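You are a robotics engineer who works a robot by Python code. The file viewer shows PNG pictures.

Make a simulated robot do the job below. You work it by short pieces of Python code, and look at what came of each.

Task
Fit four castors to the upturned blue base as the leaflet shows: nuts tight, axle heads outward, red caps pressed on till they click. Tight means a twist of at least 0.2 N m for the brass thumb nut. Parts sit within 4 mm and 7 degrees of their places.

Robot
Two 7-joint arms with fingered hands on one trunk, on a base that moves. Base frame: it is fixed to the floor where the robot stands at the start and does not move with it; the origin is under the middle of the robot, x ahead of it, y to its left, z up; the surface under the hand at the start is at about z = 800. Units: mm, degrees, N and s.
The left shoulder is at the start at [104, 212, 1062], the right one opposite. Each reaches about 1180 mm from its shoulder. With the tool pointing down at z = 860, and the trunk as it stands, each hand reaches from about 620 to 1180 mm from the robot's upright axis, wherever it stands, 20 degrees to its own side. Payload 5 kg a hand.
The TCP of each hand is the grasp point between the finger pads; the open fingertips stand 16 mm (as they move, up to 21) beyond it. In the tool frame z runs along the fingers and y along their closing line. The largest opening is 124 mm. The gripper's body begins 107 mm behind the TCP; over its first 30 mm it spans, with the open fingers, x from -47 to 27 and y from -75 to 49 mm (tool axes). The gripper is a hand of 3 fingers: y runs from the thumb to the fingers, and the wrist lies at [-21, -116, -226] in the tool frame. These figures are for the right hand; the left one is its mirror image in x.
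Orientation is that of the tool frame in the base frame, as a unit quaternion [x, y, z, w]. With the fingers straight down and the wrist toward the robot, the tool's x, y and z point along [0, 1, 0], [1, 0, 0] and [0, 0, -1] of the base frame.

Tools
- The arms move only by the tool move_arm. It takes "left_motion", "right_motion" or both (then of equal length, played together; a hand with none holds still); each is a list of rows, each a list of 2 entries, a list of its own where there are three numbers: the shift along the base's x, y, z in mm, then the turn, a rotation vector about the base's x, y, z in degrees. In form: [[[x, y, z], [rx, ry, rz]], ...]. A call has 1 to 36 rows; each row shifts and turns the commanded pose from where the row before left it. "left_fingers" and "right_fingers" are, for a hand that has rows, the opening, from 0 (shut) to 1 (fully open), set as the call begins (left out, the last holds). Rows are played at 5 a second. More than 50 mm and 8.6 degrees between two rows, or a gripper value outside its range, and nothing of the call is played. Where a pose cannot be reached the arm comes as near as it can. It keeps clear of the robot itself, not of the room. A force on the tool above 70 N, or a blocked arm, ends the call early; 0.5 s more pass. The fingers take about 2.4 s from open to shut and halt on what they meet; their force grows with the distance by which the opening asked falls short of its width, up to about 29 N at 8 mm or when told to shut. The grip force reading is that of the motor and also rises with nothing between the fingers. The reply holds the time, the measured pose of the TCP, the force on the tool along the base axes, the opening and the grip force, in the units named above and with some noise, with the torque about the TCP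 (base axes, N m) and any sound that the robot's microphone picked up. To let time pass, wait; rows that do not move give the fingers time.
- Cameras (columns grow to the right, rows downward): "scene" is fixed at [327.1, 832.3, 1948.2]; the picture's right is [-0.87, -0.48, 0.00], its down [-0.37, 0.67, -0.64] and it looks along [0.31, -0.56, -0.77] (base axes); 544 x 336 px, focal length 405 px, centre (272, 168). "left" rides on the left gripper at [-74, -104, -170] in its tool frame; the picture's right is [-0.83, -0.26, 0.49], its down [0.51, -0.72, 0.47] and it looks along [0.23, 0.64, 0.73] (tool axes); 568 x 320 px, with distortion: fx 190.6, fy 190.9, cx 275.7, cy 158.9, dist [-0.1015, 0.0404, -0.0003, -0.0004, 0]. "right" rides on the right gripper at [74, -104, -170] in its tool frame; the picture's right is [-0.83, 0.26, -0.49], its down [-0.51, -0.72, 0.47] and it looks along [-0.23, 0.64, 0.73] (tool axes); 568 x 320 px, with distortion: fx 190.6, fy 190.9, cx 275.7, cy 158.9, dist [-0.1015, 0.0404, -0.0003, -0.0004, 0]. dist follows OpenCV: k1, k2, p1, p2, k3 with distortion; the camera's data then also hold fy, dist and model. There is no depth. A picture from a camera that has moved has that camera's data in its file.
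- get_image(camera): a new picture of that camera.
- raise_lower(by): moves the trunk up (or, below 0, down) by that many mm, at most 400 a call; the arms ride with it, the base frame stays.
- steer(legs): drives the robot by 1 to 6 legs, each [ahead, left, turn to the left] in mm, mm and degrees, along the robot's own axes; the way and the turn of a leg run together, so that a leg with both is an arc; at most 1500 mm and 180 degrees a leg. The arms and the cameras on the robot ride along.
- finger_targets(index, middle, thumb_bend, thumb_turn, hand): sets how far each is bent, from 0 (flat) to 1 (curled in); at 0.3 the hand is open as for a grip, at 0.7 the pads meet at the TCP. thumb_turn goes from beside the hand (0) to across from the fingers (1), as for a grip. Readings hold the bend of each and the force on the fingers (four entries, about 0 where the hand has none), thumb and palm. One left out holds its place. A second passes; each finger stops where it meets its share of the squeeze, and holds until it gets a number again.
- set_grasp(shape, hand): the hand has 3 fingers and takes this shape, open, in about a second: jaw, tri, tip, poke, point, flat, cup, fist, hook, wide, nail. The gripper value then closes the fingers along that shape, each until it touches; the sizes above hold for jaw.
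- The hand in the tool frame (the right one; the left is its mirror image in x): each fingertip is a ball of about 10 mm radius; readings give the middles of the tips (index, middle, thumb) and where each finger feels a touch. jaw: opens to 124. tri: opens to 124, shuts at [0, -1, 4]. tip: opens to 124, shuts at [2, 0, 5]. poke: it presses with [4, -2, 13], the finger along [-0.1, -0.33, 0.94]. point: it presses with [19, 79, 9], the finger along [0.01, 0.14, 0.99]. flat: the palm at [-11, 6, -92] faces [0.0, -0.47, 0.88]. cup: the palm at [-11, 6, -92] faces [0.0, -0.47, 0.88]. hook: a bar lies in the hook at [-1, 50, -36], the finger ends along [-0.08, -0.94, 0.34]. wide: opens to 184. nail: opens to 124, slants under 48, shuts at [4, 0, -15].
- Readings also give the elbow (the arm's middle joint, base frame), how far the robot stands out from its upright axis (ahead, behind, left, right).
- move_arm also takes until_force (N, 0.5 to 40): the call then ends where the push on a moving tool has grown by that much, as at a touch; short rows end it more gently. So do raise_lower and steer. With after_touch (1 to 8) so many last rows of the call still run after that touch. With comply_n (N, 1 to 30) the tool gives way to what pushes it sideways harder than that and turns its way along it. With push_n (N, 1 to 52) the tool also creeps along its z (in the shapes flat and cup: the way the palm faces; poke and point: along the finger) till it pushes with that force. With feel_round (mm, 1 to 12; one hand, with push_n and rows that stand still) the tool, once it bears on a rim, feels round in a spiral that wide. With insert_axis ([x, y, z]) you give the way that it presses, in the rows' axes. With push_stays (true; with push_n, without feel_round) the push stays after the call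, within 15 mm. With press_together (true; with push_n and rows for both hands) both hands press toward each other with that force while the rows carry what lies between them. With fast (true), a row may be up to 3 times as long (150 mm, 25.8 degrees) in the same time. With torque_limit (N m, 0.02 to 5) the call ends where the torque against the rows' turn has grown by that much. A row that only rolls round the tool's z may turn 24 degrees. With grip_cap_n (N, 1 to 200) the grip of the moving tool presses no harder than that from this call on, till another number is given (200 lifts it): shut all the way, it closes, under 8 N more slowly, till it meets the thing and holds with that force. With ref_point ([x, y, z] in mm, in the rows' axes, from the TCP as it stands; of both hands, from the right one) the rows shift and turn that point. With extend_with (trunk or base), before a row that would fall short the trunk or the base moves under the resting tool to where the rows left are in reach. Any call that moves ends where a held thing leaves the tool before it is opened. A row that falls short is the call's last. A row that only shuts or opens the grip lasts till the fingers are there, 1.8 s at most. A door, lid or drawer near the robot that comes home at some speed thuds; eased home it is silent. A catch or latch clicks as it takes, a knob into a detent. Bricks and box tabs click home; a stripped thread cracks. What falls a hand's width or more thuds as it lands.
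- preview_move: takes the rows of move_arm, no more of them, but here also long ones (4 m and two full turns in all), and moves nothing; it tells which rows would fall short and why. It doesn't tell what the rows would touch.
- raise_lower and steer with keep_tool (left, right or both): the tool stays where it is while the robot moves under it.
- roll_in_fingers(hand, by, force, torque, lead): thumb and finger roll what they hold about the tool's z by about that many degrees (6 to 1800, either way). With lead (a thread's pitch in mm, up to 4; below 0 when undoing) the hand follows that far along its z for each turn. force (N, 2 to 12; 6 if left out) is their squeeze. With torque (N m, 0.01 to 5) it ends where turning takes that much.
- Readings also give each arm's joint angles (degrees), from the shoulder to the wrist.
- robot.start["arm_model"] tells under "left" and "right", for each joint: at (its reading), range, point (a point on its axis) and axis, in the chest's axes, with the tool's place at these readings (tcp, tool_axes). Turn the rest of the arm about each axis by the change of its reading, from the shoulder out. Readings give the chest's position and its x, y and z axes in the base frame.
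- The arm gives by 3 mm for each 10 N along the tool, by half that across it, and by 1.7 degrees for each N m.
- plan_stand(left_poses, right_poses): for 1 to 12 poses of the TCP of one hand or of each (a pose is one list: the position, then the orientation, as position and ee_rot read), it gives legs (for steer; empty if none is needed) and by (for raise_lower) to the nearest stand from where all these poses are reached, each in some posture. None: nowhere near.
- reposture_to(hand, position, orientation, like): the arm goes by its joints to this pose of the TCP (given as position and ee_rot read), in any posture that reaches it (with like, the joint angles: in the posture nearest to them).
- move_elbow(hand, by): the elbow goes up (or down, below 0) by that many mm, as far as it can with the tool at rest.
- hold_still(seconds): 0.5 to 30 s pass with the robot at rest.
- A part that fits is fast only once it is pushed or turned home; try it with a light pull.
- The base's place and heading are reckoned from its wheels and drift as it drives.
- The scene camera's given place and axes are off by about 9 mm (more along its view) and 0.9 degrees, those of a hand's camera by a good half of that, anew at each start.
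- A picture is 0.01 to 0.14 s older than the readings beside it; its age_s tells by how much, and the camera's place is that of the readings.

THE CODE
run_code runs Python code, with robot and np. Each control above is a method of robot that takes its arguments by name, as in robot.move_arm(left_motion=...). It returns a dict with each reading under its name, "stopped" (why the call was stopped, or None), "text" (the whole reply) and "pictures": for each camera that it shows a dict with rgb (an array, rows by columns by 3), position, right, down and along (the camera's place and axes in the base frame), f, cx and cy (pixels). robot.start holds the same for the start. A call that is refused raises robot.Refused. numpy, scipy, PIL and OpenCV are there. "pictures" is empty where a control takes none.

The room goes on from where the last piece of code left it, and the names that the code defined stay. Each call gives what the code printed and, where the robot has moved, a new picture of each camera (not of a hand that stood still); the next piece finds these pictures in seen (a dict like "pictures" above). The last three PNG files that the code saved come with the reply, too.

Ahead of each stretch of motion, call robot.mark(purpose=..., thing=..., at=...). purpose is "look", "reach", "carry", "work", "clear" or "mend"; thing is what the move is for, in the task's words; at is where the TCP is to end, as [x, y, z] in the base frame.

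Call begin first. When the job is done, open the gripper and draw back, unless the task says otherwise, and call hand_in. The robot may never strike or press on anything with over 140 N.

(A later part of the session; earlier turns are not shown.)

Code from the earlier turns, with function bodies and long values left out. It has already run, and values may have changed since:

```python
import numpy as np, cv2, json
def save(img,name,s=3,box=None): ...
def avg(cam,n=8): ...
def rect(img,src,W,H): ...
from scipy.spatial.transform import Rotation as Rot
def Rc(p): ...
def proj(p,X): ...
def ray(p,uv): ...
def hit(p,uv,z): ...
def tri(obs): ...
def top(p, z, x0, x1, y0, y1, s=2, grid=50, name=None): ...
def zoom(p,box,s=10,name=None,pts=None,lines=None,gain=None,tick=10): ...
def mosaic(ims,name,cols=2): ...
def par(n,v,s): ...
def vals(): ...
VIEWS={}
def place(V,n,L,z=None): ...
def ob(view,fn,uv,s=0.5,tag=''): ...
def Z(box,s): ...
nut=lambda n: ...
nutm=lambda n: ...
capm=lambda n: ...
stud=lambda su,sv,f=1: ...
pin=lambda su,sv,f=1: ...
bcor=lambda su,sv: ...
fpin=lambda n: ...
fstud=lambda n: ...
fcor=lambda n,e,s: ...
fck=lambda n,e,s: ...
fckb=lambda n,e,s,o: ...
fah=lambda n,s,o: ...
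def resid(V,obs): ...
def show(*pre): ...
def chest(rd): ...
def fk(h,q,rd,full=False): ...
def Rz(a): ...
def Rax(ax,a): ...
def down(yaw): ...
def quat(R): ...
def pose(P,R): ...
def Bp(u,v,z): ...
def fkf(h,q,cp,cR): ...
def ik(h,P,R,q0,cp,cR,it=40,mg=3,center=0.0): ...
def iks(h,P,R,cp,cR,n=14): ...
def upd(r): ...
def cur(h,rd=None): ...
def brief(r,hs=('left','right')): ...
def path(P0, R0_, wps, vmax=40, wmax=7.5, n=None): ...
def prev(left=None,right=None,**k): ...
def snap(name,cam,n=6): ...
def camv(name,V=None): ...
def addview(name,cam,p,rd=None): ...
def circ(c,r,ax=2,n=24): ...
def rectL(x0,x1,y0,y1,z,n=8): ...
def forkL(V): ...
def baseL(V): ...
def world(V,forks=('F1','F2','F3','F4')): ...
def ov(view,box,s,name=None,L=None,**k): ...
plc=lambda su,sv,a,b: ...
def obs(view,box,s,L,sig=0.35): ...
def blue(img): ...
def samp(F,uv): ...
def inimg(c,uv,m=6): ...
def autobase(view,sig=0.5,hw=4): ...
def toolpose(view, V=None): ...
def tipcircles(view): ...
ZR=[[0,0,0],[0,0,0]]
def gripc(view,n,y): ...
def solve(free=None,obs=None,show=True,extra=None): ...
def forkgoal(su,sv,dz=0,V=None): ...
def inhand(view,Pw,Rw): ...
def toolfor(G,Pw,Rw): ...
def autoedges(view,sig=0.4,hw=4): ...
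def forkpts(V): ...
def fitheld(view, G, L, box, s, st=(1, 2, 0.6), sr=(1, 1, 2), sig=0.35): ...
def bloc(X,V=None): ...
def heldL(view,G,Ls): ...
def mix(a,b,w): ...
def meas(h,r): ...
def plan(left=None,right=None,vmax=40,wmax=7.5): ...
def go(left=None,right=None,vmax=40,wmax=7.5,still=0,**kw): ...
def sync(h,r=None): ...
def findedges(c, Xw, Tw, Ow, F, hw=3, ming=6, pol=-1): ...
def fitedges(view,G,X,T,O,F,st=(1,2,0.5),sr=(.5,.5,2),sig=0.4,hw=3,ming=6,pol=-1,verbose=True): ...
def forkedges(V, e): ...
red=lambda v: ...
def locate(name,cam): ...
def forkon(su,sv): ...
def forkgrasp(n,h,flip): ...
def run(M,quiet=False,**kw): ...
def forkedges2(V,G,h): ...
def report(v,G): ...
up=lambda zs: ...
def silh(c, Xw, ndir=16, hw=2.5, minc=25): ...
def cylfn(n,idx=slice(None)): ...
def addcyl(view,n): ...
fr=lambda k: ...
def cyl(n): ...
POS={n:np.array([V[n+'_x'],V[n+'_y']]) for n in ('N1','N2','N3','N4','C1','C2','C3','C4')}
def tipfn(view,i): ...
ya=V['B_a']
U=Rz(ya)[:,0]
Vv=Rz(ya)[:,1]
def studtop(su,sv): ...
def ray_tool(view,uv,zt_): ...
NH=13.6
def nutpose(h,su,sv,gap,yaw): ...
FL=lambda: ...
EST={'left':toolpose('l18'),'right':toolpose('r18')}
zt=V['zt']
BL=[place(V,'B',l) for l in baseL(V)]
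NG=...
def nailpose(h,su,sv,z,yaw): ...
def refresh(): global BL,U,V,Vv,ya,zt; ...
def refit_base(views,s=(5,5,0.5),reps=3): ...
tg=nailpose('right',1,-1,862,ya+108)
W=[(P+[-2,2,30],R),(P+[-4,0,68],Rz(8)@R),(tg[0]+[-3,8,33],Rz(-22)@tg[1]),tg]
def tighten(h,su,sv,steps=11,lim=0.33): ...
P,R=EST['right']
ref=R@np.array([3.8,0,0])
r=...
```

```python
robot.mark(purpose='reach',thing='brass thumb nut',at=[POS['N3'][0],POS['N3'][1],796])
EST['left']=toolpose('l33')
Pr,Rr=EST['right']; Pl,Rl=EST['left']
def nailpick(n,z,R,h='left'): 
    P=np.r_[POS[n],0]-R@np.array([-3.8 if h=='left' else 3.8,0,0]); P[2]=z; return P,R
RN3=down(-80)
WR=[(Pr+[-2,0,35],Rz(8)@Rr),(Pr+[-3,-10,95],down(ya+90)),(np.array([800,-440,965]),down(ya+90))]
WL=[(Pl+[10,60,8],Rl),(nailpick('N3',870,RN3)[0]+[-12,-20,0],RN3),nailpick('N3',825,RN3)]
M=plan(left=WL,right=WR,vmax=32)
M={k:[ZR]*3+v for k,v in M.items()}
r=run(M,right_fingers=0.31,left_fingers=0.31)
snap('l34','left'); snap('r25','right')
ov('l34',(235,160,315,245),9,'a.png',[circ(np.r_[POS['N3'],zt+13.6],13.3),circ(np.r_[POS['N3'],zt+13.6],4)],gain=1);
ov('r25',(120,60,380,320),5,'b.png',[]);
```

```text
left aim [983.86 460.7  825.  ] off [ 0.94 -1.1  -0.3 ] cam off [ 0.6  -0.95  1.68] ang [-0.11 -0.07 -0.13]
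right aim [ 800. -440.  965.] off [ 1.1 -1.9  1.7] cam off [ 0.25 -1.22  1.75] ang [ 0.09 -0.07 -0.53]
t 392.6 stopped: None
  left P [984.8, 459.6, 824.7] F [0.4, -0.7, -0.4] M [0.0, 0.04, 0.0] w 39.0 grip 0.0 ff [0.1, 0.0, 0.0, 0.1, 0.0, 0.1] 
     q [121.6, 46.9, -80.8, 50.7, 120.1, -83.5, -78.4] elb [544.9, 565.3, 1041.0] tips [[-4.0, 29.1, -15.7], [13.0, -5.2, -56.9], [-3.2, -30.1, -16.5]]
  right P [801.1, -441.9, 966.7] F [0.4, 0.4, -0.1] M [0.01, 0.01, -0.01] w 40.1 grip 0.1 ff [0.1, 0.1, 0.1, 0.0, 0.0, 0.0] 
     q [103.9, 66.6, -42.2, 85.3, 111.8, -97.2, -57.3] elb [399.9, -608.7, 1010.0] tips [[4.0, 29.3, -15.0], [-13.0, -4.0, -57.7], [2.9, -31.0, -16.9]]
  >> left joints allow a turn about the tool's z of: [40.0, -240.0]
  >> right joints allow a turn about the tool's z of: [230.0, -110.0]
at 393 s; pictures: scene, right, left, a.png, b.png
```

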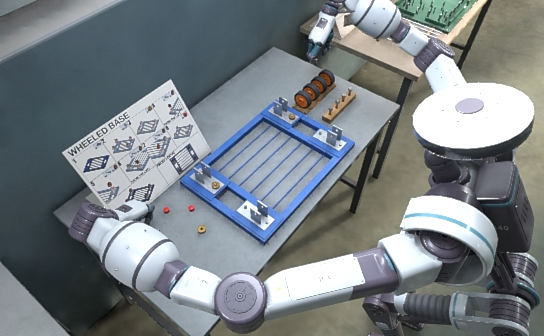

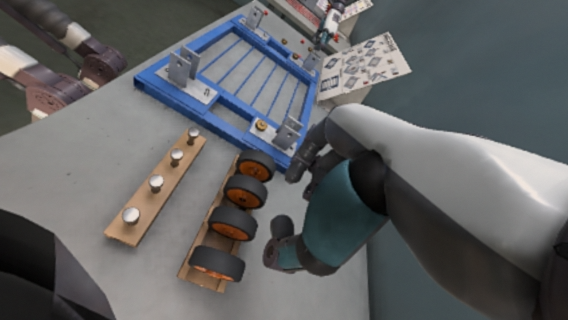

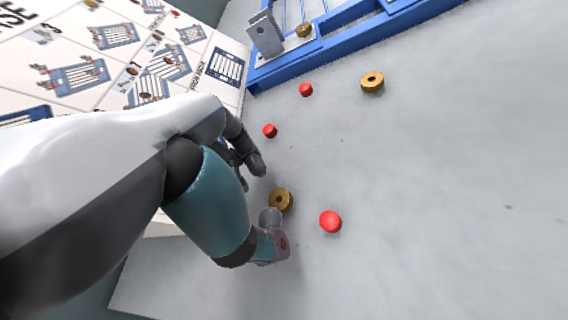

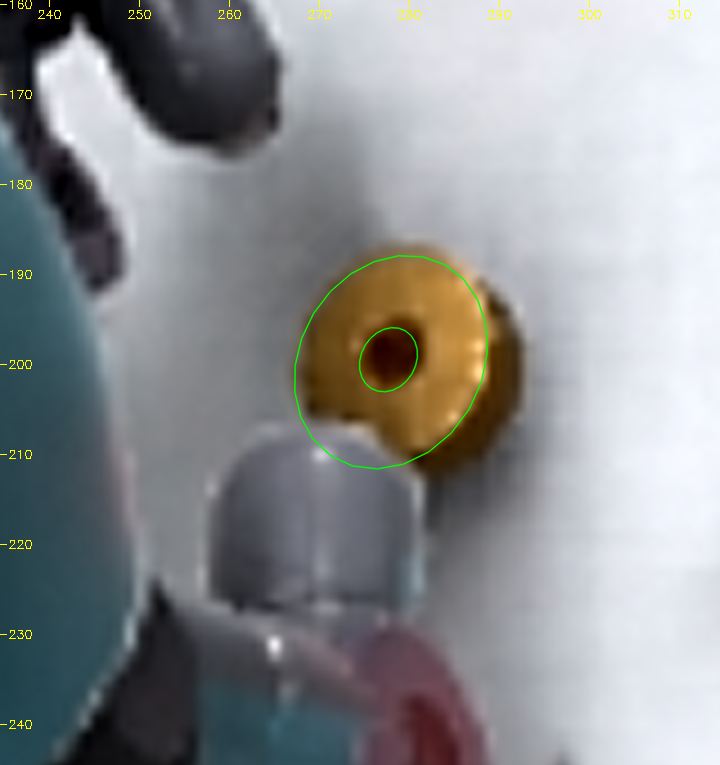

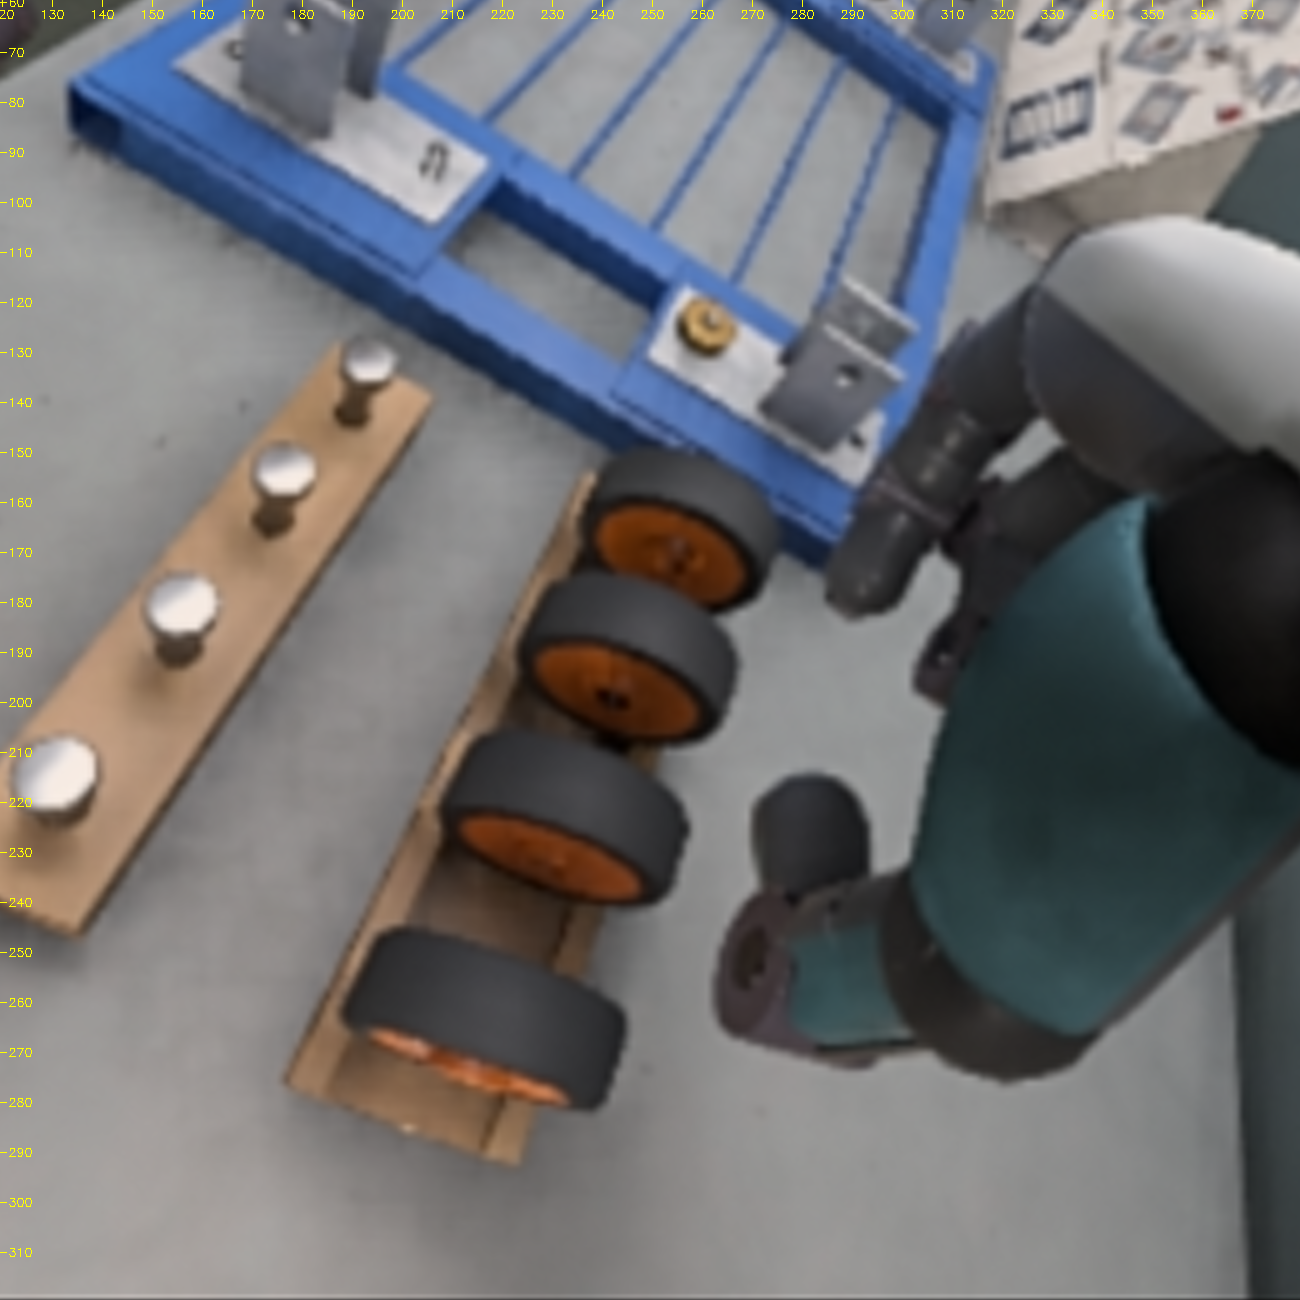

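```python
POS['N3']=hit(camv('l34'),Z((235,160),9)(394,354),zt+13.6)[:2]; EST['left']=toolpose('l34'); print(POS['N3'])
r=go(left=[nailpick('N3',812,RN3),nailpick('N3',790,RN3)],vmax=4,until_force=2.5); print(r.get('left_touch'))
r=run({'left_motion':[ZR]*7},left_fingers=0.0,grip_cap_n=8,push_n=2); print(r.get('left_touch'))
snap('l35','left'); P,R=toolpose('l35'); print(P)
ov('l35',(235,160,295,220),12,'a.png',[],gain=1);
```

```text
[979.25 459.61]
left aim [982.99 460.27 790.  ] off [-0.49  1.33  5.9 ] cam off [0.2  2.13 4.87] ang [-0.12 -0.05 -0.07]
t 395.4 stopped: stopped in row 11 (left hand): the force on the tool changed by as much as was asked; the commanded pose now lies on the row's line, as far along as the tool got
  left P [982.5, 461.6, 795.9] F [0.6, -0.5, -0.2] M [-0.02, 0.0, 0.02] w 39.2 grip 0.0 ff [0.6, 0.1, 0.1, 0.1, 0.0, 0.0] 
     q [119.0, 46.9, -79.8, 50.4, 119.5, -82.1, -79.8] elb [540.8, 566.7, 1027.2] tips [[-4.0, 29.1, -15.7], [13.0, -5.2, -56.9], [-3.2, -30.1, -16.5]]
  >> left joints allow a turn about the tool's z of: [40.0, -240.0]
  >> stopped in row 11 (left hand): the force on the tool changed by as much as was asked; the commanded pose now lies on the row's line, as far along as the tool got
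[[-8.7, 23.3, -3.6], None, None]
left aim [982.85 462.   795.39] off [-0.65  0.8   0.11] cam off [-1.43 -1.29 -1.61] ang [-0.04 -0.06  0.04]
t 398.6 stopped: None
  left P [982.2, 462.8, 795.5] F [0.2, 0.4, 3.1] M [-0.05, 0.04, 0.03] w 19.5 grip 8.3 ff [9.4, 0.0, 0.0, 0.0, 7.4, 0.1] 
     q [118.9, 46.9, -79.7, 50.4, 119.4, -82.1, -79.8] elb [540.8, 566.7, 1027.2] tips [[-4.9, 18.0, -14.8], [13.6, -2.4, -71.0], [-2.5, -22.6, -17.7]]
  >> left joints allow a turn about the tool's z of: [40.0, -240.0]
[[-6.5, 10.8, -13.3], None, [-1.8, -13.6, -17.1]]
[981.41 460.71 793.78]
at 399 s; pictures: scene, left, a.png
```

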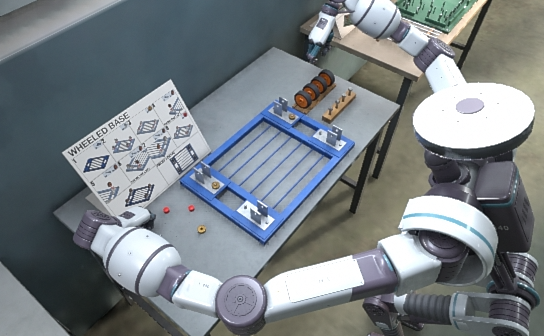

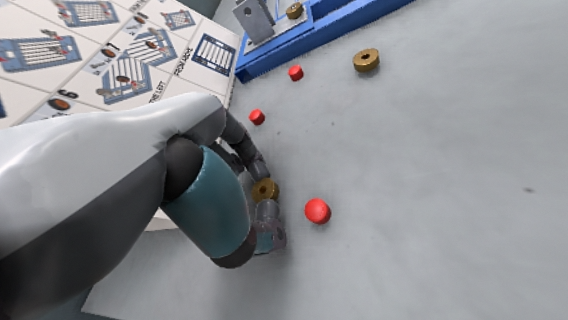

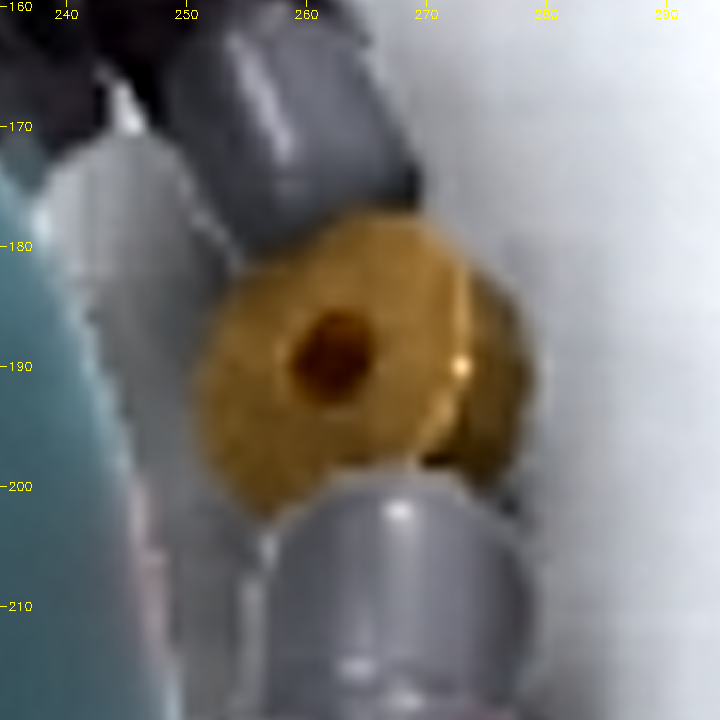

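```python
NG['left']=ray_tool('l35',Z((235,160),12)(333,358),-19.4); print(NG['left'])
EST['left']=(np.array([982.2,461.8,795.2]),RN3)
YL=ya-70
tl=nutpose('left',-1,1,6,YL); Pl,Rl=EST['left']
robot.mark(purpose='carry',thing='brass thumb nut',at=nutpose('left',-1,1,-10,YL)[0].tolist())
r=go(left=[(Pl+[0,0,20],Rl),(Pl+[-70,-45,80],Rl),(tl[0]+[35,45,40],tl[1]),(tl[0]+[2,2,14],tl[1]),tl],vmax=32,still=1)
def locb(name,cam):
    snap(name,cam); refit_base([name],(0.3,0.3,0.05),2); EST[cam]=toolpose(name)
locb('l36','left')
def holepix(view,uv0,rad=7):
    img=VIEWS[view]['p']['rgb'].astype(float); s=8; x0,y0=uv0
    xs=x0+np.arange(-rad*s,rad*s+1)/s; ys=y0+np.arange(-rad*s,rad*s+1)/s; G=np.stack(np.meshgrid(xs,ys),-1)
    f=samp(img[...,0]+img[...,1],G); rr=np.hypot(G[...,0]-x0,G[...,1]-y0); ring=np.median(f[(rr>rad-2)&(rr<rad)]); lo=f[rr<3].min()
    w=(f<(ring+lo)/2)&(rr<rad-1.5); return G[w].mean(0)
uv=holepix('l36',Z((235,160),12)(333,358)); print(uv,Z((235,160),12)(333,358)); NG['left']=ray_tool('l36',uv,-19.2)
P,R=EST['left']; print(NG['left'],bloc(P+R@NG['left']),bloc(studtop(-1,1)))
ov('l36',(235,160,305,230),11,'a.png',BL+[circ(P+R@NG['left'],4)],gain=1);
```

```text
[ -4.64  -1.   -19.4 ]
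left aim [749.37 228.57 848.67] off [ 1.23  0.73 -0.37] cam off [ 1.21 -0.4  -1.27] ang [0.09 0.1  0.14]
t 402.1 stopped: None
  left P [750.6, 229.3, 848.3] F [0.1, 0.2, -0.5] M [-0.06, -0.06, 0.01] w 19.2 grip 8.5 ff [7.0, 0.1, 0.0, 0.1, 6.9, 0.0] 
     q [120.5, 63.5, -81.6, 112.6, 109.1, -62.5, -35.9] elb [433.9, 650.8, 1049.0] tips [[-4.9, 18.0, -14.8], [13.6, -2.4, -71.0], [-2.9, -22.6, -16.4]]
  >> left joints allow a turn about the tool's z of: [150.0, -180.0]
cost 4.3 n 38 extra []
[(35, 3)] [np.float64(772.87), np.float64(5.36), np.float64(-10.11)] [np.float64(0.27), np.float64(0.28), np.float64(0.05)]
[262.57 189.93] (262.25, 189.33333333333334)
[ -4.69  -1.65 -19.2 ] [-65.74 216.2   65.07] [-67.13 214.75  47.45]
at 402 s; pictures: scene, left, a.png
```

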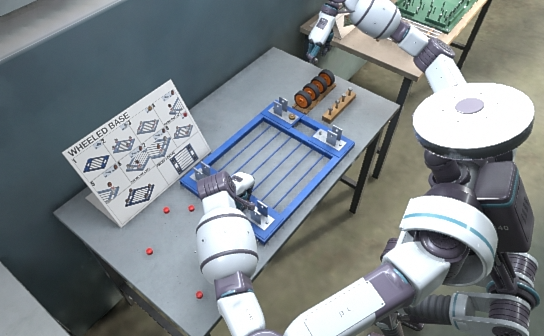

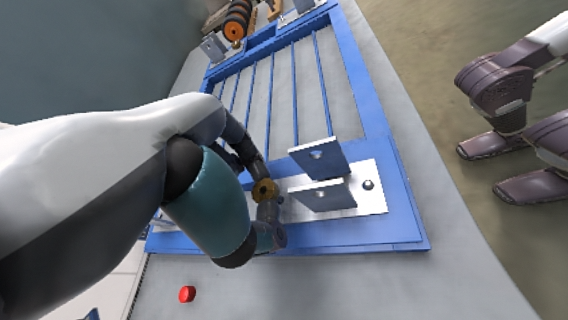

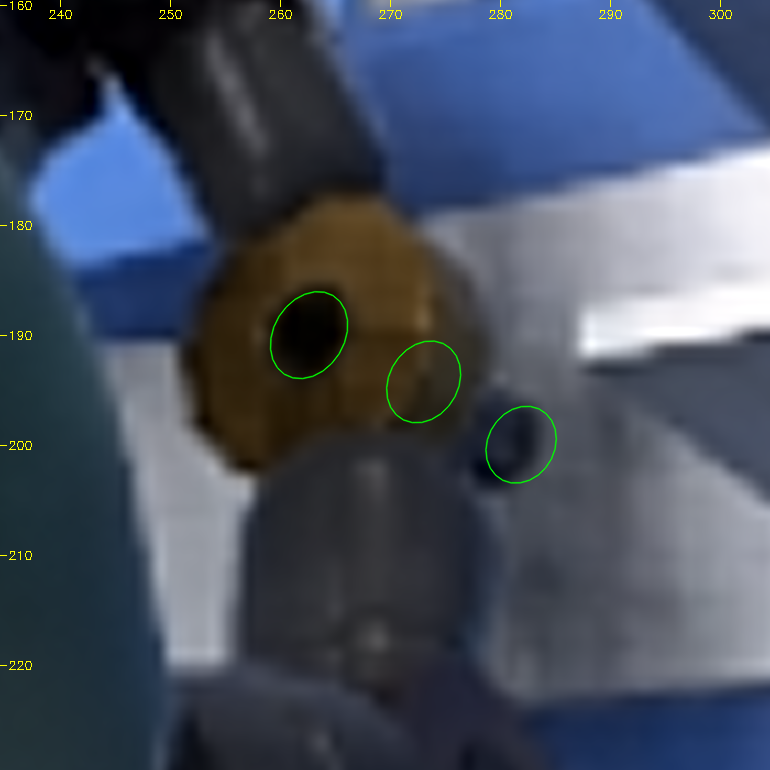

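```python
r=go(left=[nutpose('left',-1,1,3,YL),nutpose('left',-1,1,-15,YL)],vmax=1.4,until_force=3.5)
locb('l37','left'); P,R=EST['left']; eng=studtop(-1,1)[2]+NH-(P+R@NG['left'])[2]; print('nut top',bloc(P+R@NG['left']),'engaged',eng)
a=ov('l37',(240,165,295,220),11,None,BL,gain=1); ims=[a]
if eng>8:
    robot.mark(purpose='work',thing='brass thumb nut',at=(P-[0,0,5]).tolist())
    r=upd(robot.roll_in_fingers(hand='left',by=1800,force=7,lead=1.25)); brief(r,['left'])
    locb('l38','left'); P,R=EST['left']; print(P,R.T@(studtop(-1,1)-P)); ims.append(ov('l38',(240,165,295,220),11,None,BL,gain=1))
mosaic(ims,'a.png')
```

```text
left aim [749.4  227.75 827.87] off [-1.2   0.45  8.73] cam off [-1.2   0.02  6.73] ang [0.09 0.23 0.14]
t 405.5 stopped: stopped in row 14 (left hand): the force on the tool changed by as much as was asked; the commanded pose now lies on the row's line, as far along as the tool got
  left P [748.2, 228.2, 836.6] F [0.4, 0.6, 0.3] M [0.02, -0.01, 0.03] w 19.3 grip 8.2 ff [7.2, 0.0, 0.0, 0.0, 7.5, 0.1] 
     q [119.4, 63.7, -81.7, 113.1, 108.3, -61.6, -35.9] elb [431.8, 656.3, 1042.3] tips [[-4.9, 18.0, -14.8], [13.6, -2.4, -71.0], [-2.9, -22.6, -16.4]]
  >> left joints allow a turn about the tool's z of: [160.0, -180.0]
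  >> stopped in row 14 (left hand): the force on the tool changed by as much as was asked; the commanded pose now lies on the row's line, as far along as the tool got
cost 2.4 n 35 extra []
[(33, 2)] [np.float64(772.96), np.float64(5.43), np.float64(-10.12)] [np.float64(0.27), np.float64(0.28), np.float64(0.05)]
nut top [-68.59 214.09  53.4 ] engaged 7.651514816804024
at 406 s; pictures: scene, left, a.png
```

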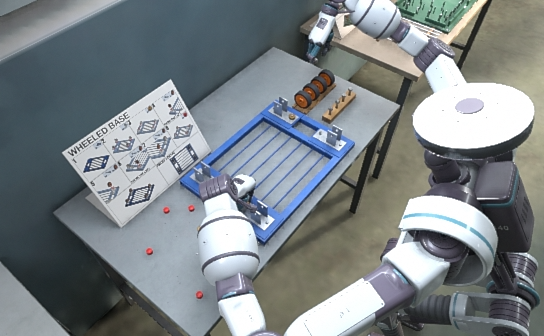

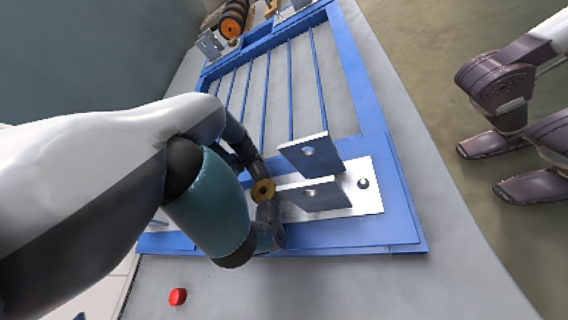

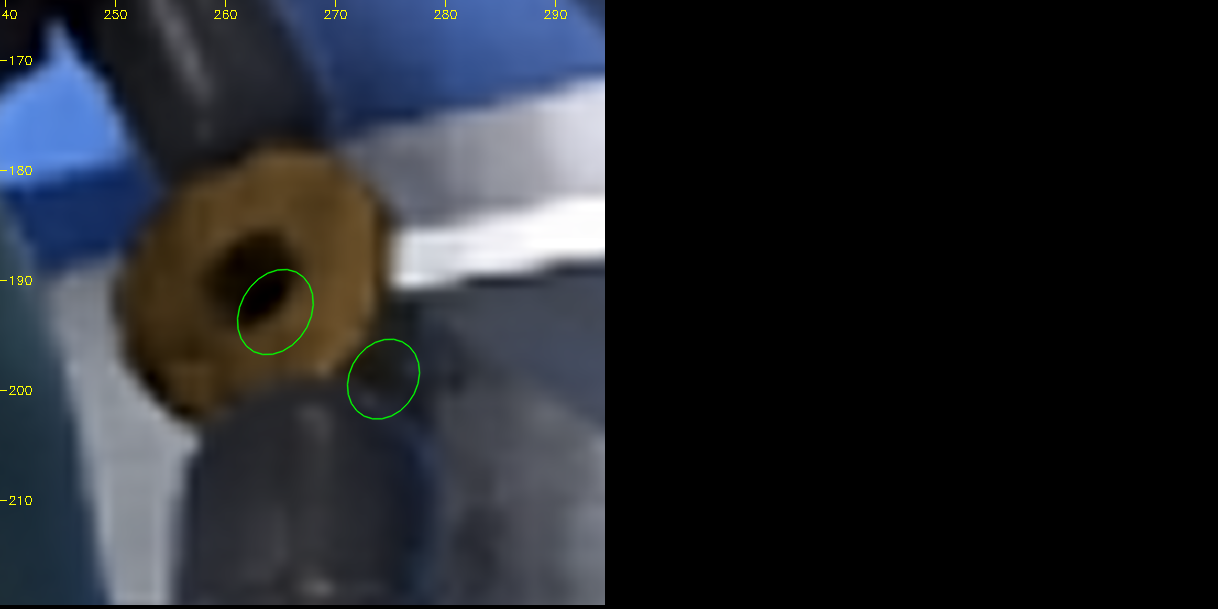

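```python
d=1.3*U+0.4*Vv
r=run({'left_motion':[[d.tolist(),[0,0,0]],ZR]+up([-0.7]*9)},until_force=4.5)
locb('l38','left'); P,R=EST['left']; eng=studtop(-1,1)[2]+NH-(P+R@NG['left'])[2]; print('nut top',bloc(P+R@NG['left']),'engaged',eng,r.get('left_touch'))
mosaic([ov('l38',(240,165,295,220),11,None,[],gain=1),ov('l38',(240,165,295,220),11,None,BL,gain=1)],'a.png')
```

```text
left aim [749.22 227.62 828.89] off [-0.82  0.28  4.11] cam off [-0.03  0.35  4.42] ang [-0.03 -0.21  0.05]
t 408.6 stopped: stopped in row 11 (left hand): the force on the tool changed by as much as was asked; the commanded pose now lies on the row's line, as far along as the tool got
  left P [748.4, 227.9, 833.0] F [1.7, 0.1, 0.8] M [-0.01, 0.05, -0.03] w 19.8 grip 7.7 ff [7.7, 0.1, 0.0, 0.0, 7.7, 0.1] 
     q [119.0, 63.6, -81.5, 112.9, 108.1, -61.5, -36.1] elb [433.0, 655.6, 1040.7] tips [[-4.9, 18.0, -14.8], [13.6, -2.4, -71.0], [-2.9, -22.6, -16.4]]
  >> left joints allow a turn about the tool's z of: [160.0, -180.0]
  >> stopped in row 11 (left hand): the force on the tool changed by as much as was asked; the commanded pose now lies on the row's line, as far along as the tool got
cost 3.4 n 38 extra []
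[(36, 2)] [np.float64(773.01), np.float64(5.43), np.float64(-10.11)] [np.float64(0.27), np.float64(0.28), np.float64(0.05)]
nut top [-67.75 214.9   50.64] engaged 10.407771566620113 [[-5.8, 10.1, -15.0], None, [-2.5, -15.2, -16.9]]
at 409 s; pictures: scene, left, a.png
```

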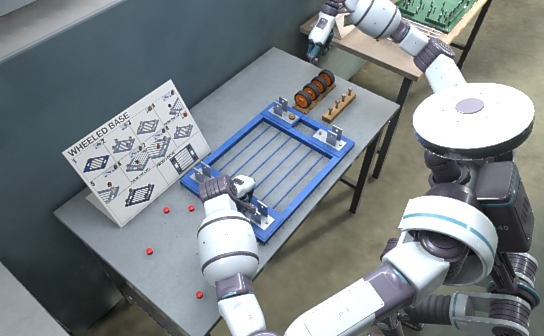

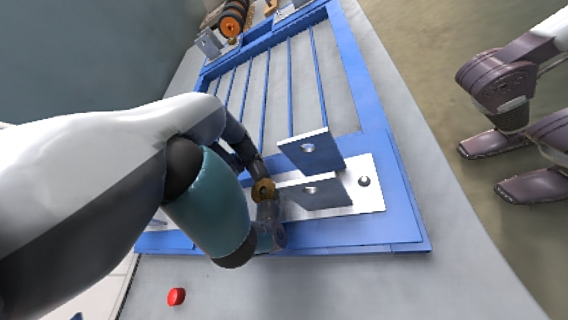

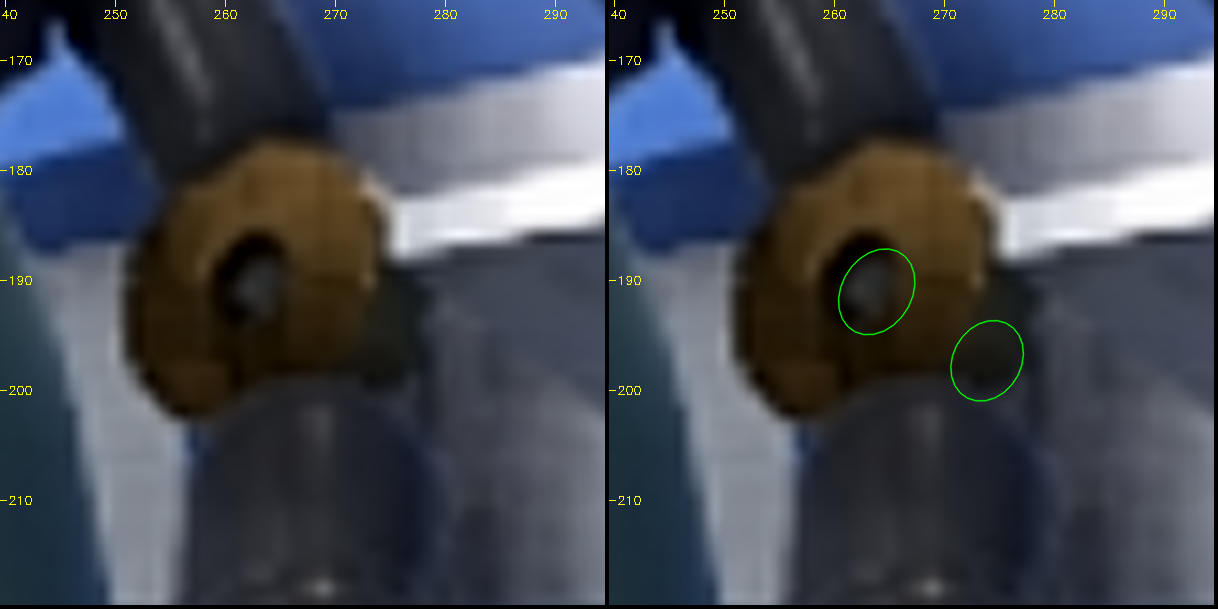

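```python
robot.mark(purpose='work',thing='brass thumb nut',at=(P-[0,0,5]).tolist())
r=upd(robot.roll_in_fingers(hand='left',by=1800,force=7,lead=1.25)); brief(r,['left'])
locb('l39','left'); P,R=EST['left']; print(P,R.T@(studtop(-1,1)-P),np.degrees(Rot.from_matrix(R@down(ya-90).T).as_rotvec()))
mosaic([ov('l39',(240,165,295,220),11,None,[],gain=1),ov('l39',(240,165,295,220),11,None,BL,gain=1)],'a.png')
```

```text
t 467.9 stopped: None
  left P [748.0, 228.2, 829.0] F [0.4, -0.4, 0.7] M [-0.01, 0.02, 0.01] w 25.7 grip 0.0 ff [0.1, 0.0, 0.1, 0.1, 0.2, 0.0] 
     q [118.7, 63.6, -81.6, 113.0, 107.8, -61.2, -36.2] elb [433.1, 656.0, 1039.4] tips [[-11.6, 20.8, -15.5], [13.3, -2.6, -62.3], [4.0, -24.0, -16.2]]
  >> fingers rolled: 921.0
  >> strokes: 30
cost 2.4 n 32 extra []
[(31, 1)] [np.float64(772.97), np.float64(5.51), np.float64(-10.12)] [np.float64(0.27), np.float64(0.28), np.float64(0.05)]
[748.77 227.99 829.12] [ -3.96  -1.45 -19.34] [ 0.09  0.01 20.08]
at 468 s; pictures: scene, left, a.png
```

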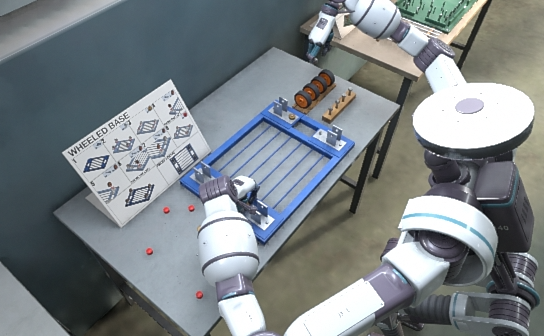

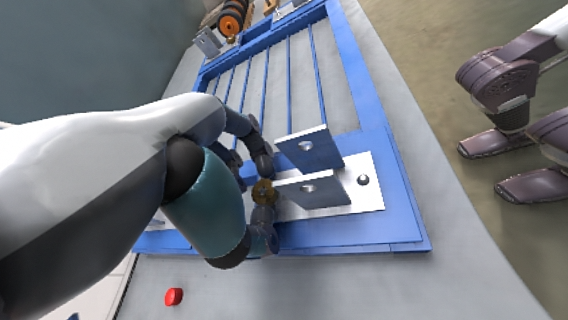

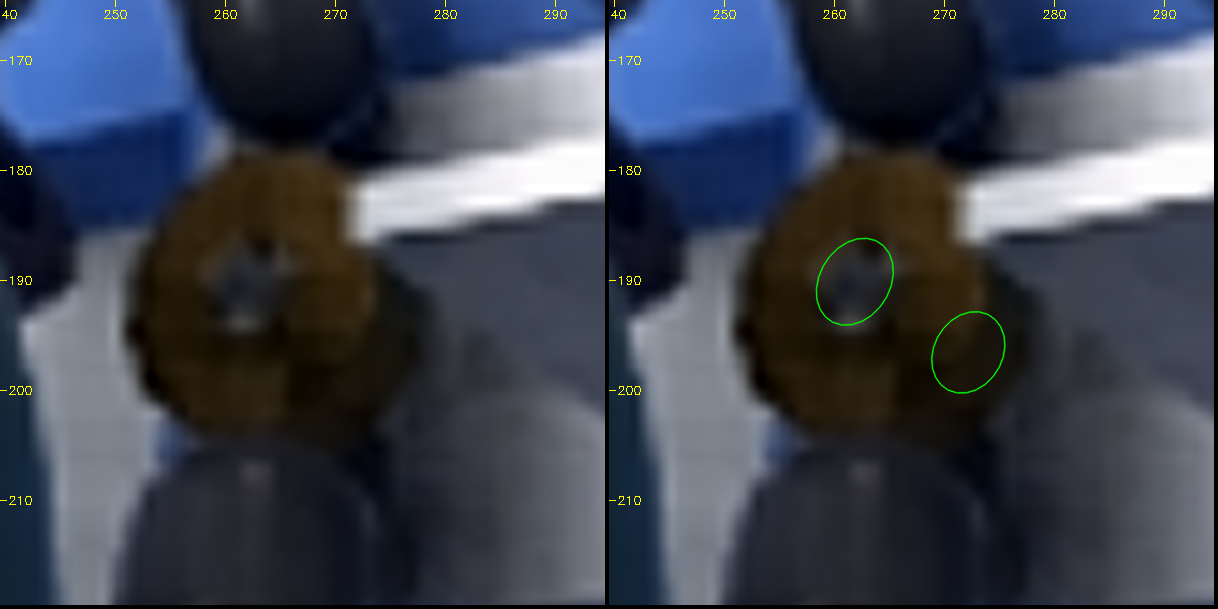

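```python
r=upd(robot.roll_in_fingers(hand='left',by=600,force=8)); brief(r,['left'])
locb('l40','left'); P,R=EST['left']; print(P,R.T@(studtop(-1,1)-P),np.degrees(Rot.from_matrix(R@down(ya-90).T).as_rotvec()))
mosaic([ov('l40',(240,165,295,220),11,None,[],gain=1),ov('l40',(240,165,295,220),11,None,BL,gain=1)],'a.png')
```

```text
t 481.0 stopped: it turns too hard, or the strokes slip, at about 0.15 N m
  left P [748.1, 228.1, 828.5] F [-0.9, -0.9, 0.0] M [0.0, 0.01, 0.03] w 26.2 grip 0.2 ff [0.1, 0.0, 0.0, 0.0, 0.2, 0.1] 
     q [118.6, 63.6, -81.6, 113.0, 107.8, -61.2, -36.2] elb [433.1, 656.0, 1039.4] tips [[-12.8, 21.7, -15.3], [13.1, -3.6, -61.5], [4.7, -24.9, -16.7]]
  >> fingers rolled: 163.0
  >> strokes: 5
  >> stopped: it turns too hard, or the strokes slip, at about 0.15 N m
cost 2.0 n 31 extra []
[(30, 1)] [np.float64(772.94), np.float64(5.56), np.float64(-10.13)] [np.float64(0.27), np.float64(0.28), np.float64(0.05)]
[748.83 228.03 828.58] [ -4.02  -1.49 -19.89] [ 0.1   0.   20.08]
at 481 s; pictures: scene, a.png
```

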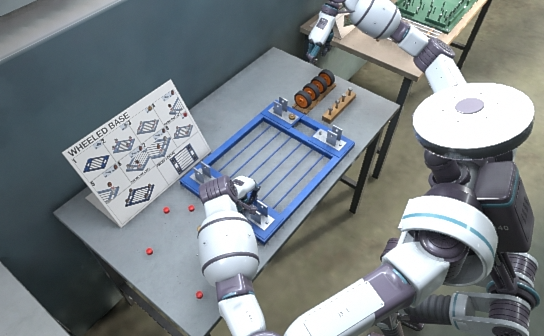

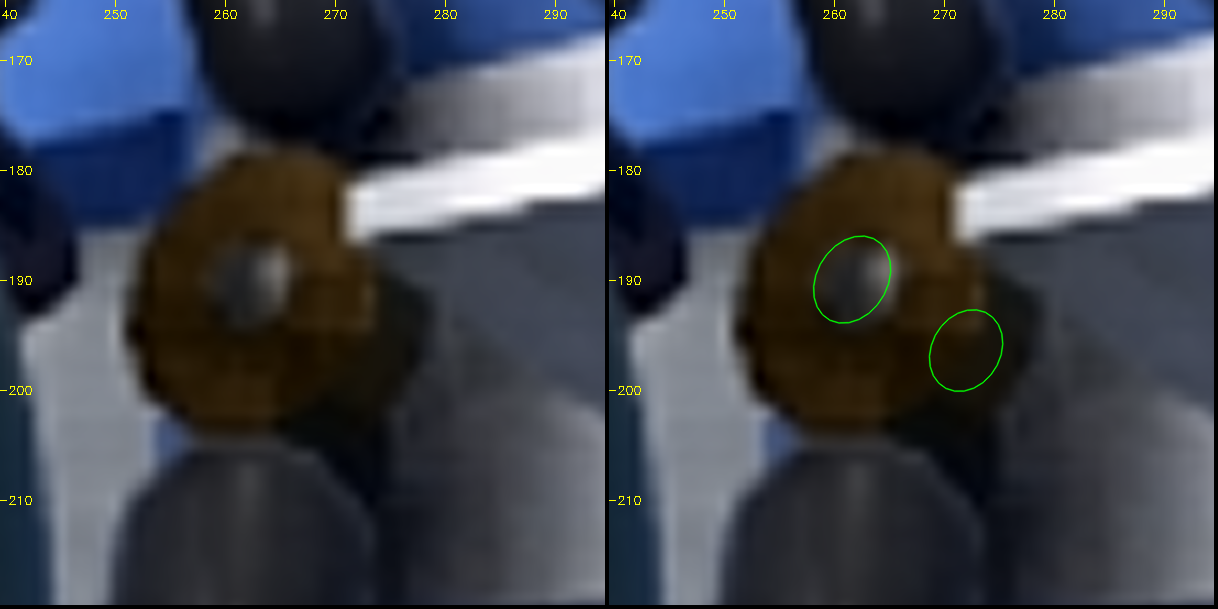

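```python
def tighten(h,steps=17,lim=0.36):
    run({h+'_motion':[ZR]*2},quiet=True,**{h+'_fingers':0.27})
    r=run({h+'_motion':[ZR]*7},grip_cap_n=24,**{h+'_fingers':0.0}); print(r.get(h+'_touch'))
    P,R=EST[h]; ref=R@np.array([-3.8 if h=='left' else 3.8,-1,0])
    r=run({h+'_motion':[[[0,0,0],[0,0,-2.5]]]*steps+[ZR]*2},torque_limit=lim,ref_point=ref.tolist()); print(r.get(h+'_touch'))
    print('turned',np.degrees(Rot.from_matrix(EST[h][1]@R.T).as_rotvec())); return r
r=tighten('left')
```

```text
left aim [748.8  228.03 828.71] off [ 0.4  -0.43 -1.01] cam off [ 1.05  0.4  -0.65] ang [-0.08  0.06  0.14]
t 484.1 stopped: None
  left P [749.2, 227.6, 827.7] F [1.0, 0.7, -0.2] M [-0.04, 0.01, 0.06] w 18.3 grip 23.8 ff [20.0, 0.0, 0.1, 0.1, 21.2, 0.0] 
     q [118.6, 63.6, -81.6, 112.9, 107.8, -61.1, -36.2] elb [432.4, 657.2, 1038.7] tips [[-6.9, 16.2, -14.5], [12.9, -3.2, -70.3], [-2.7, -21.6, -16.6]]
  >> left joints allow a turn about the tool's z of: [160.0, -180.0]
[[-4.1, 11.7, -15.3], None, [-1.8, -14.0, -16.8]]
left aim [749.06 228.13 828.54] off [-1.06 -3.23  0.76] cam off [-1.58 -2.31 -0.15] ang [-0.25  0.35 10.12]
t 490.5 stopped: stopped in row 14 (left hand): the torque grew by the amount asked; the commanded pose is now the measured one
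  left P [748.0, 224.9, 829.3] F [0.5, 0.8, -0.1] M [-0.02, -0.01, 0.33] w 17.4 grip 24.3 ff [24.0, 0.0, 0.0, 0.1, 24.1, 0.1] 
     q [116.6, 56.1, -78.4, 103.2, 119.4, -79.4, -68.0] elb [483.2, 617.4, 1029.3] tips [[-6.3, 17.2, -14.3], [12.9, -2.2, -71.6], [-4.4, -22.1, -16.3]]
  >> left joints allow a turn about the tool's z of: [120.0, -210.0]
  >> stopped in row 14 (left hand): the torque grew by the amount asked; the commanded pose is now the measured one
[[-7.3, 10.5, -14.0], None, [-3.2, -14.8, -15.6]]
turned [ -0.41   0.27 -32.37]
at 490 s; pictures: scene, left
```

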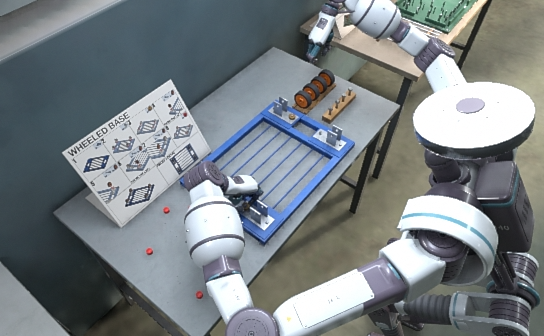

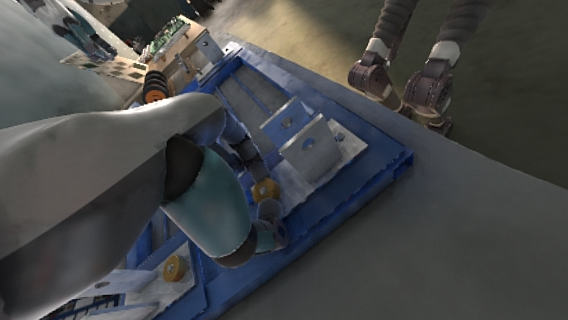

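```python
robot.mark(purpose='reach',thing='brass thumb nut',at=[POS['N1'][0],POS['N1'][1],796])
Pl,Rl=EST['left']; RN1=down(-88)
WL=[(Pl+[3,0,30],Rz(4)@Rl),(Pl+[30,45,58],Rz(12)@Rl),(nailpick('N1',858,RN1)[0]+[-8,-10,0],RN1),nailpick('N1',820,RN1)]
M=plan(left=WL,vmax=28); M={k:[ZR]*3+v for k,v in M.items()}
r=run(M,left_fingers=0.31)
snap('l41','left'); c=camv('l41'); uv0=proj(c,np.r_[POS['N1'],zt+13.6]); uv=holepix('l41',uv0); print(uv0,uv)
POS['N1']=hit(c,uv,zt+13.6)[:2]; EST['left']=toolpose('l41'); print(POS['N1'])
a=ov('l41',(245,165,305,225),11,None,[circ(np.r_[POS['N1'],zt+13.6],13.3),circ(np.r_[POS['N1'],zt+13.6],4)],gain=1); ims=[a]
if np.linalg.norm(uv-uv0)<3:
    r=go(left=[nailpick('N1',810,RN1),nailpick('N1',790,RN1)],vmax=4,until_force=2.5); print(r.get('left_touch'))
    r=run({'left_motion':[ZR]*7},left_fingers=0.0,grip_cap_n=8,push_n=2); print(r.get('left_touch'))
    snap('l42','left'); ims.append(ov('l42',(235,160,295,220),11,None,[],gain=1))
mosaic(ims,'a.png')
```

```text
left aim [838.94 354.41 820.  ] off [ 0.66 -0.11 -0.9 ] cam off [ 0.11  0.88 -1.52] ang [ 0.14 -0.17 -0.42]
t 494.8 stopped: None
  left P [839.6, 354.3, 819.1] F [-0.4, 0.4, -0.5] M [0.01, 0.01, 0.02] w 39.6 grip 0.0 ff [0.1, 0.0, 0.0, 0.0, 0.0, 0.0] 
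     q [115.8, 61.1, -77.7, 89.5, 117.3, -75.0, -64.6] elb [448.2, 643.1, 1026.5] tips [[-3.7, 30.2, -15.0], [13.1, -4.2, -57.5], [-3.0, -29.9, -16.1]]
  >> left joints allow a turn about the tool's z of: [120.0, -210.0]
[273.16 195.65] [273.68 196.68]
[834.89 355.67]
left aim [838.69 355.8  790.  ] off [ 0.31 -0.6   5.3 ] cam off [ 0.68 -1.54  4.89] ang [-0.1   0.21 -0.44]
t 497.3 stopped: stopped in row 10 (left hand): the force on the tool changed by as much as was asked; the commanded pose now lies on the row's line, as far along as the tool got
  left P [839.0, 355.2, 795.3] F [-0.2, -0.8, 0.9] M [-0.05, 0.05, 0.01] w 38.3 grip 0.2 ff [1.1, 0.1, 0.0, 0.0, 0.0, 0.0] 
     q [113.7, 60.8, -77.4, 88.9, 117.0, -74.0, -65.6] elb [448.3, 643.4, 1019.9] tips [[-3.8, 29.4, -15.5], [13.1, -4.2, -57.5], [-3.0, -29.9, -16.1]]
  >> left joints allow a turn about the tool's z of: [120.0, -210.0]
  >> stopped in row 10 (left hand): the force on the tool changed by as much as was asked; the commanded pose now lies on the row's line, as far along as the tool got
[[-8.5, 23.9, -3.7], None, None]
left aim [839.19 354.73 795.1 ] off [-0.19  0.57 -0.3 ] cam off [ 0.02 -0.46 -0.69] ang [-0.04  0.04 -0.1 ]
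t 500.6 stopped: None
  left P [839.0, 355.3, 794.8] F [0.0, 1.1, 0.8] M [0.01, 0.02, -0.03] w 18.9 grip 8.3 ff [8.2, 0.1, 0.0, 0.0, 8.0, 0.0] 
     q [113.6, 60.7, -77.4, 88.9, 117.0, -74.0, -65.7] elb [448.3, 643.4, 1019.9] tips [[-5.7, 18.3, -15.1], [13.1, -2.9, -70.8], [-2.8, -22.9, -17.2]]
  >> left joints allow a turn about the tool's z of: [120.0, -210.0]
[[-6.1, 11.4, -13.9], None, [-2.7, -14.1, -17.0]]
at 501 s; pictures: scene, left, a.png
```

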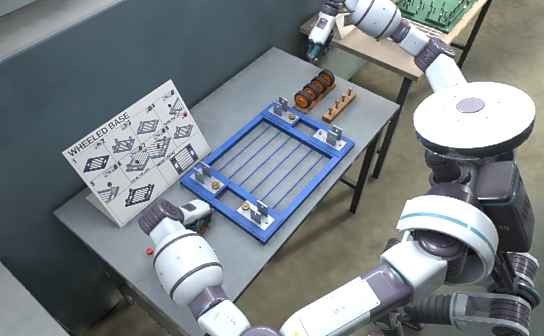

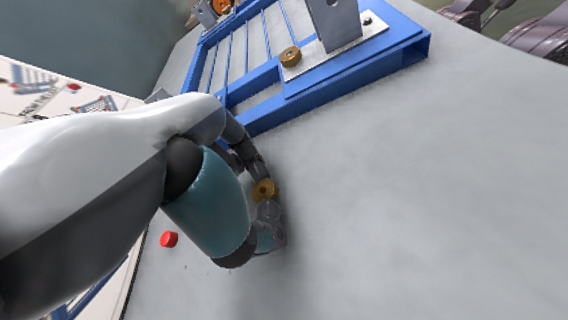

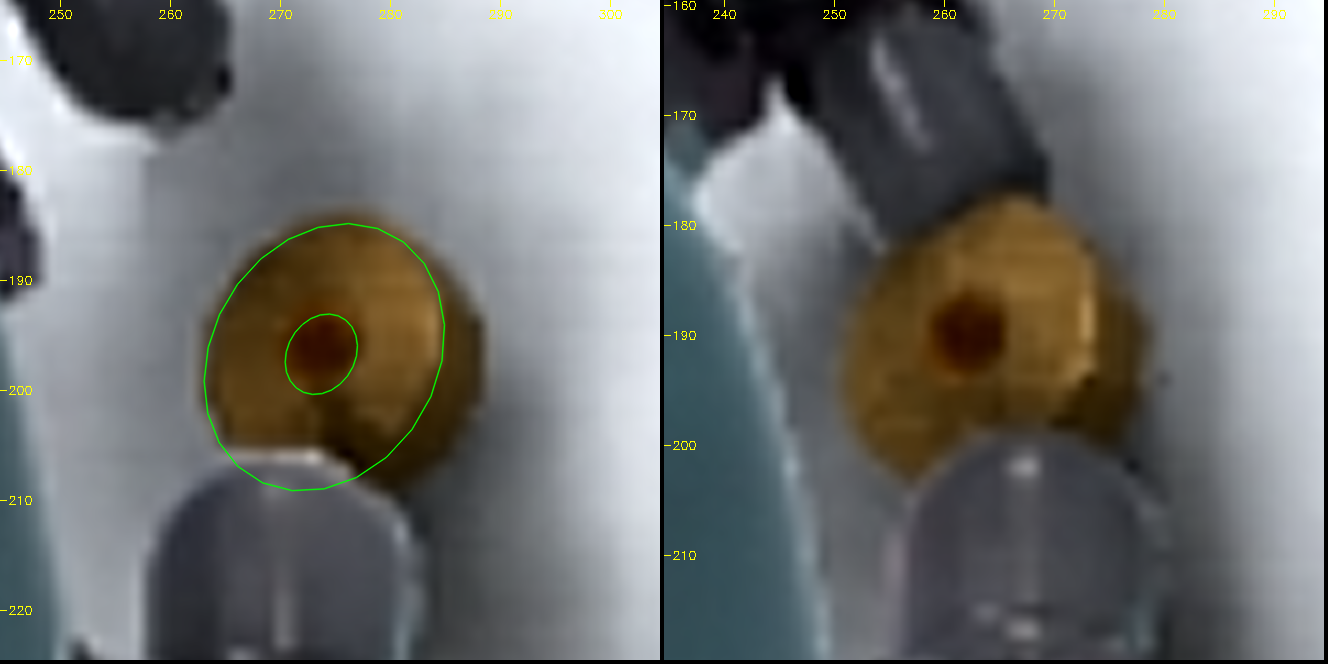

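```python
NG['left']=ray_tool('l42',Z((235,160),11)(968-664,334),-19.4); print(NG['left'])
YL=ya-70; tl=nutpose('left',-1,-1,6,YL); Pl,Rl=EST['left']
WL=[(Pl+[0,0,22],Rl),(Pl+[-12,-50,95],Rl),(tl[0]+[35,110,52],tl[1]),(tl[0]+[3,5,16],tl[1]),tl]
prev(left=WL,vmax=38)
robot.mark(purpose='carry',thing='brass thumb nut',at=nutpose('left',-1,-1,-10,YL)[0].tolist())
r=go(left=WL,vmax=38,still=2)
locb('l43','left')
uv=holepix('l43',Z((235,160),11)(968-664,334)); print(uv,Z((235,160),11)(968-664,334)); NG['left']=ray_tool('l43',uv,-19.2)
P,R=EST['left']; print(NG['left'],bloc(P+R@NG['left']),bloc(studtop(-1,-1)))
ov('l43',(235,150,395,260),8,'a.png',BL+FL()+[circ(P+R@NG['left'],4)],gain=1);
```

```text
[ -4.37  -1.47 -19.4 ]
20 rows; every row is in reach
left fingertips at the last pose, as now bent (base frame): [[672.0, -213.0, 864.0], [686.0, -190.0, 920.0], [667.0, -173.0, 866.0]]
left aim [ 673.65 -194.74  848.67] off [ 0.85 -0.06 -1.57] cam off [-0.18  0.93  0.14] ang [ 0.19 -0.12  0.24]
t 505.1 stopped: None
  left P [674.5, -194.8, 847.1] F [-0.5, -0.6, -0.8] M [0.02, 0.04, -0.02] w 18.7 grip 8.2 ff [7.3, 0.0, 0.0, 0.1, 7.3, 0.0] 
     q [125.5, 19.2, -87.9, 111.4, 80.5, -56.1, 14.7] elb [654.3, 364.7, 1056.6] tips [[-5.5, 17.9, -13.8], [13.1, -2.9, -70.8], [-2.7, -21.8, -17.3]]
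  >> left joints allow a turn about the tool's z of: [180.0, -150.0]
cost 0.2 n 5 extra []
[(5, 0)] [np.float64(772.97), np.float64(5.55), np.float64(-10.13)] [np.float64(0.29), np.float64(0.3), np.float64(0.05)]
[262.4  190.95] (262.1363636363636, 189.86363636363637)
[ -4.23  -2.57 -19.2 ] [ -67.93 -212.87   66.8 ] [ -67.13 -214.75   47.45]
at 505 s; pictures: scene, left, a.png
```

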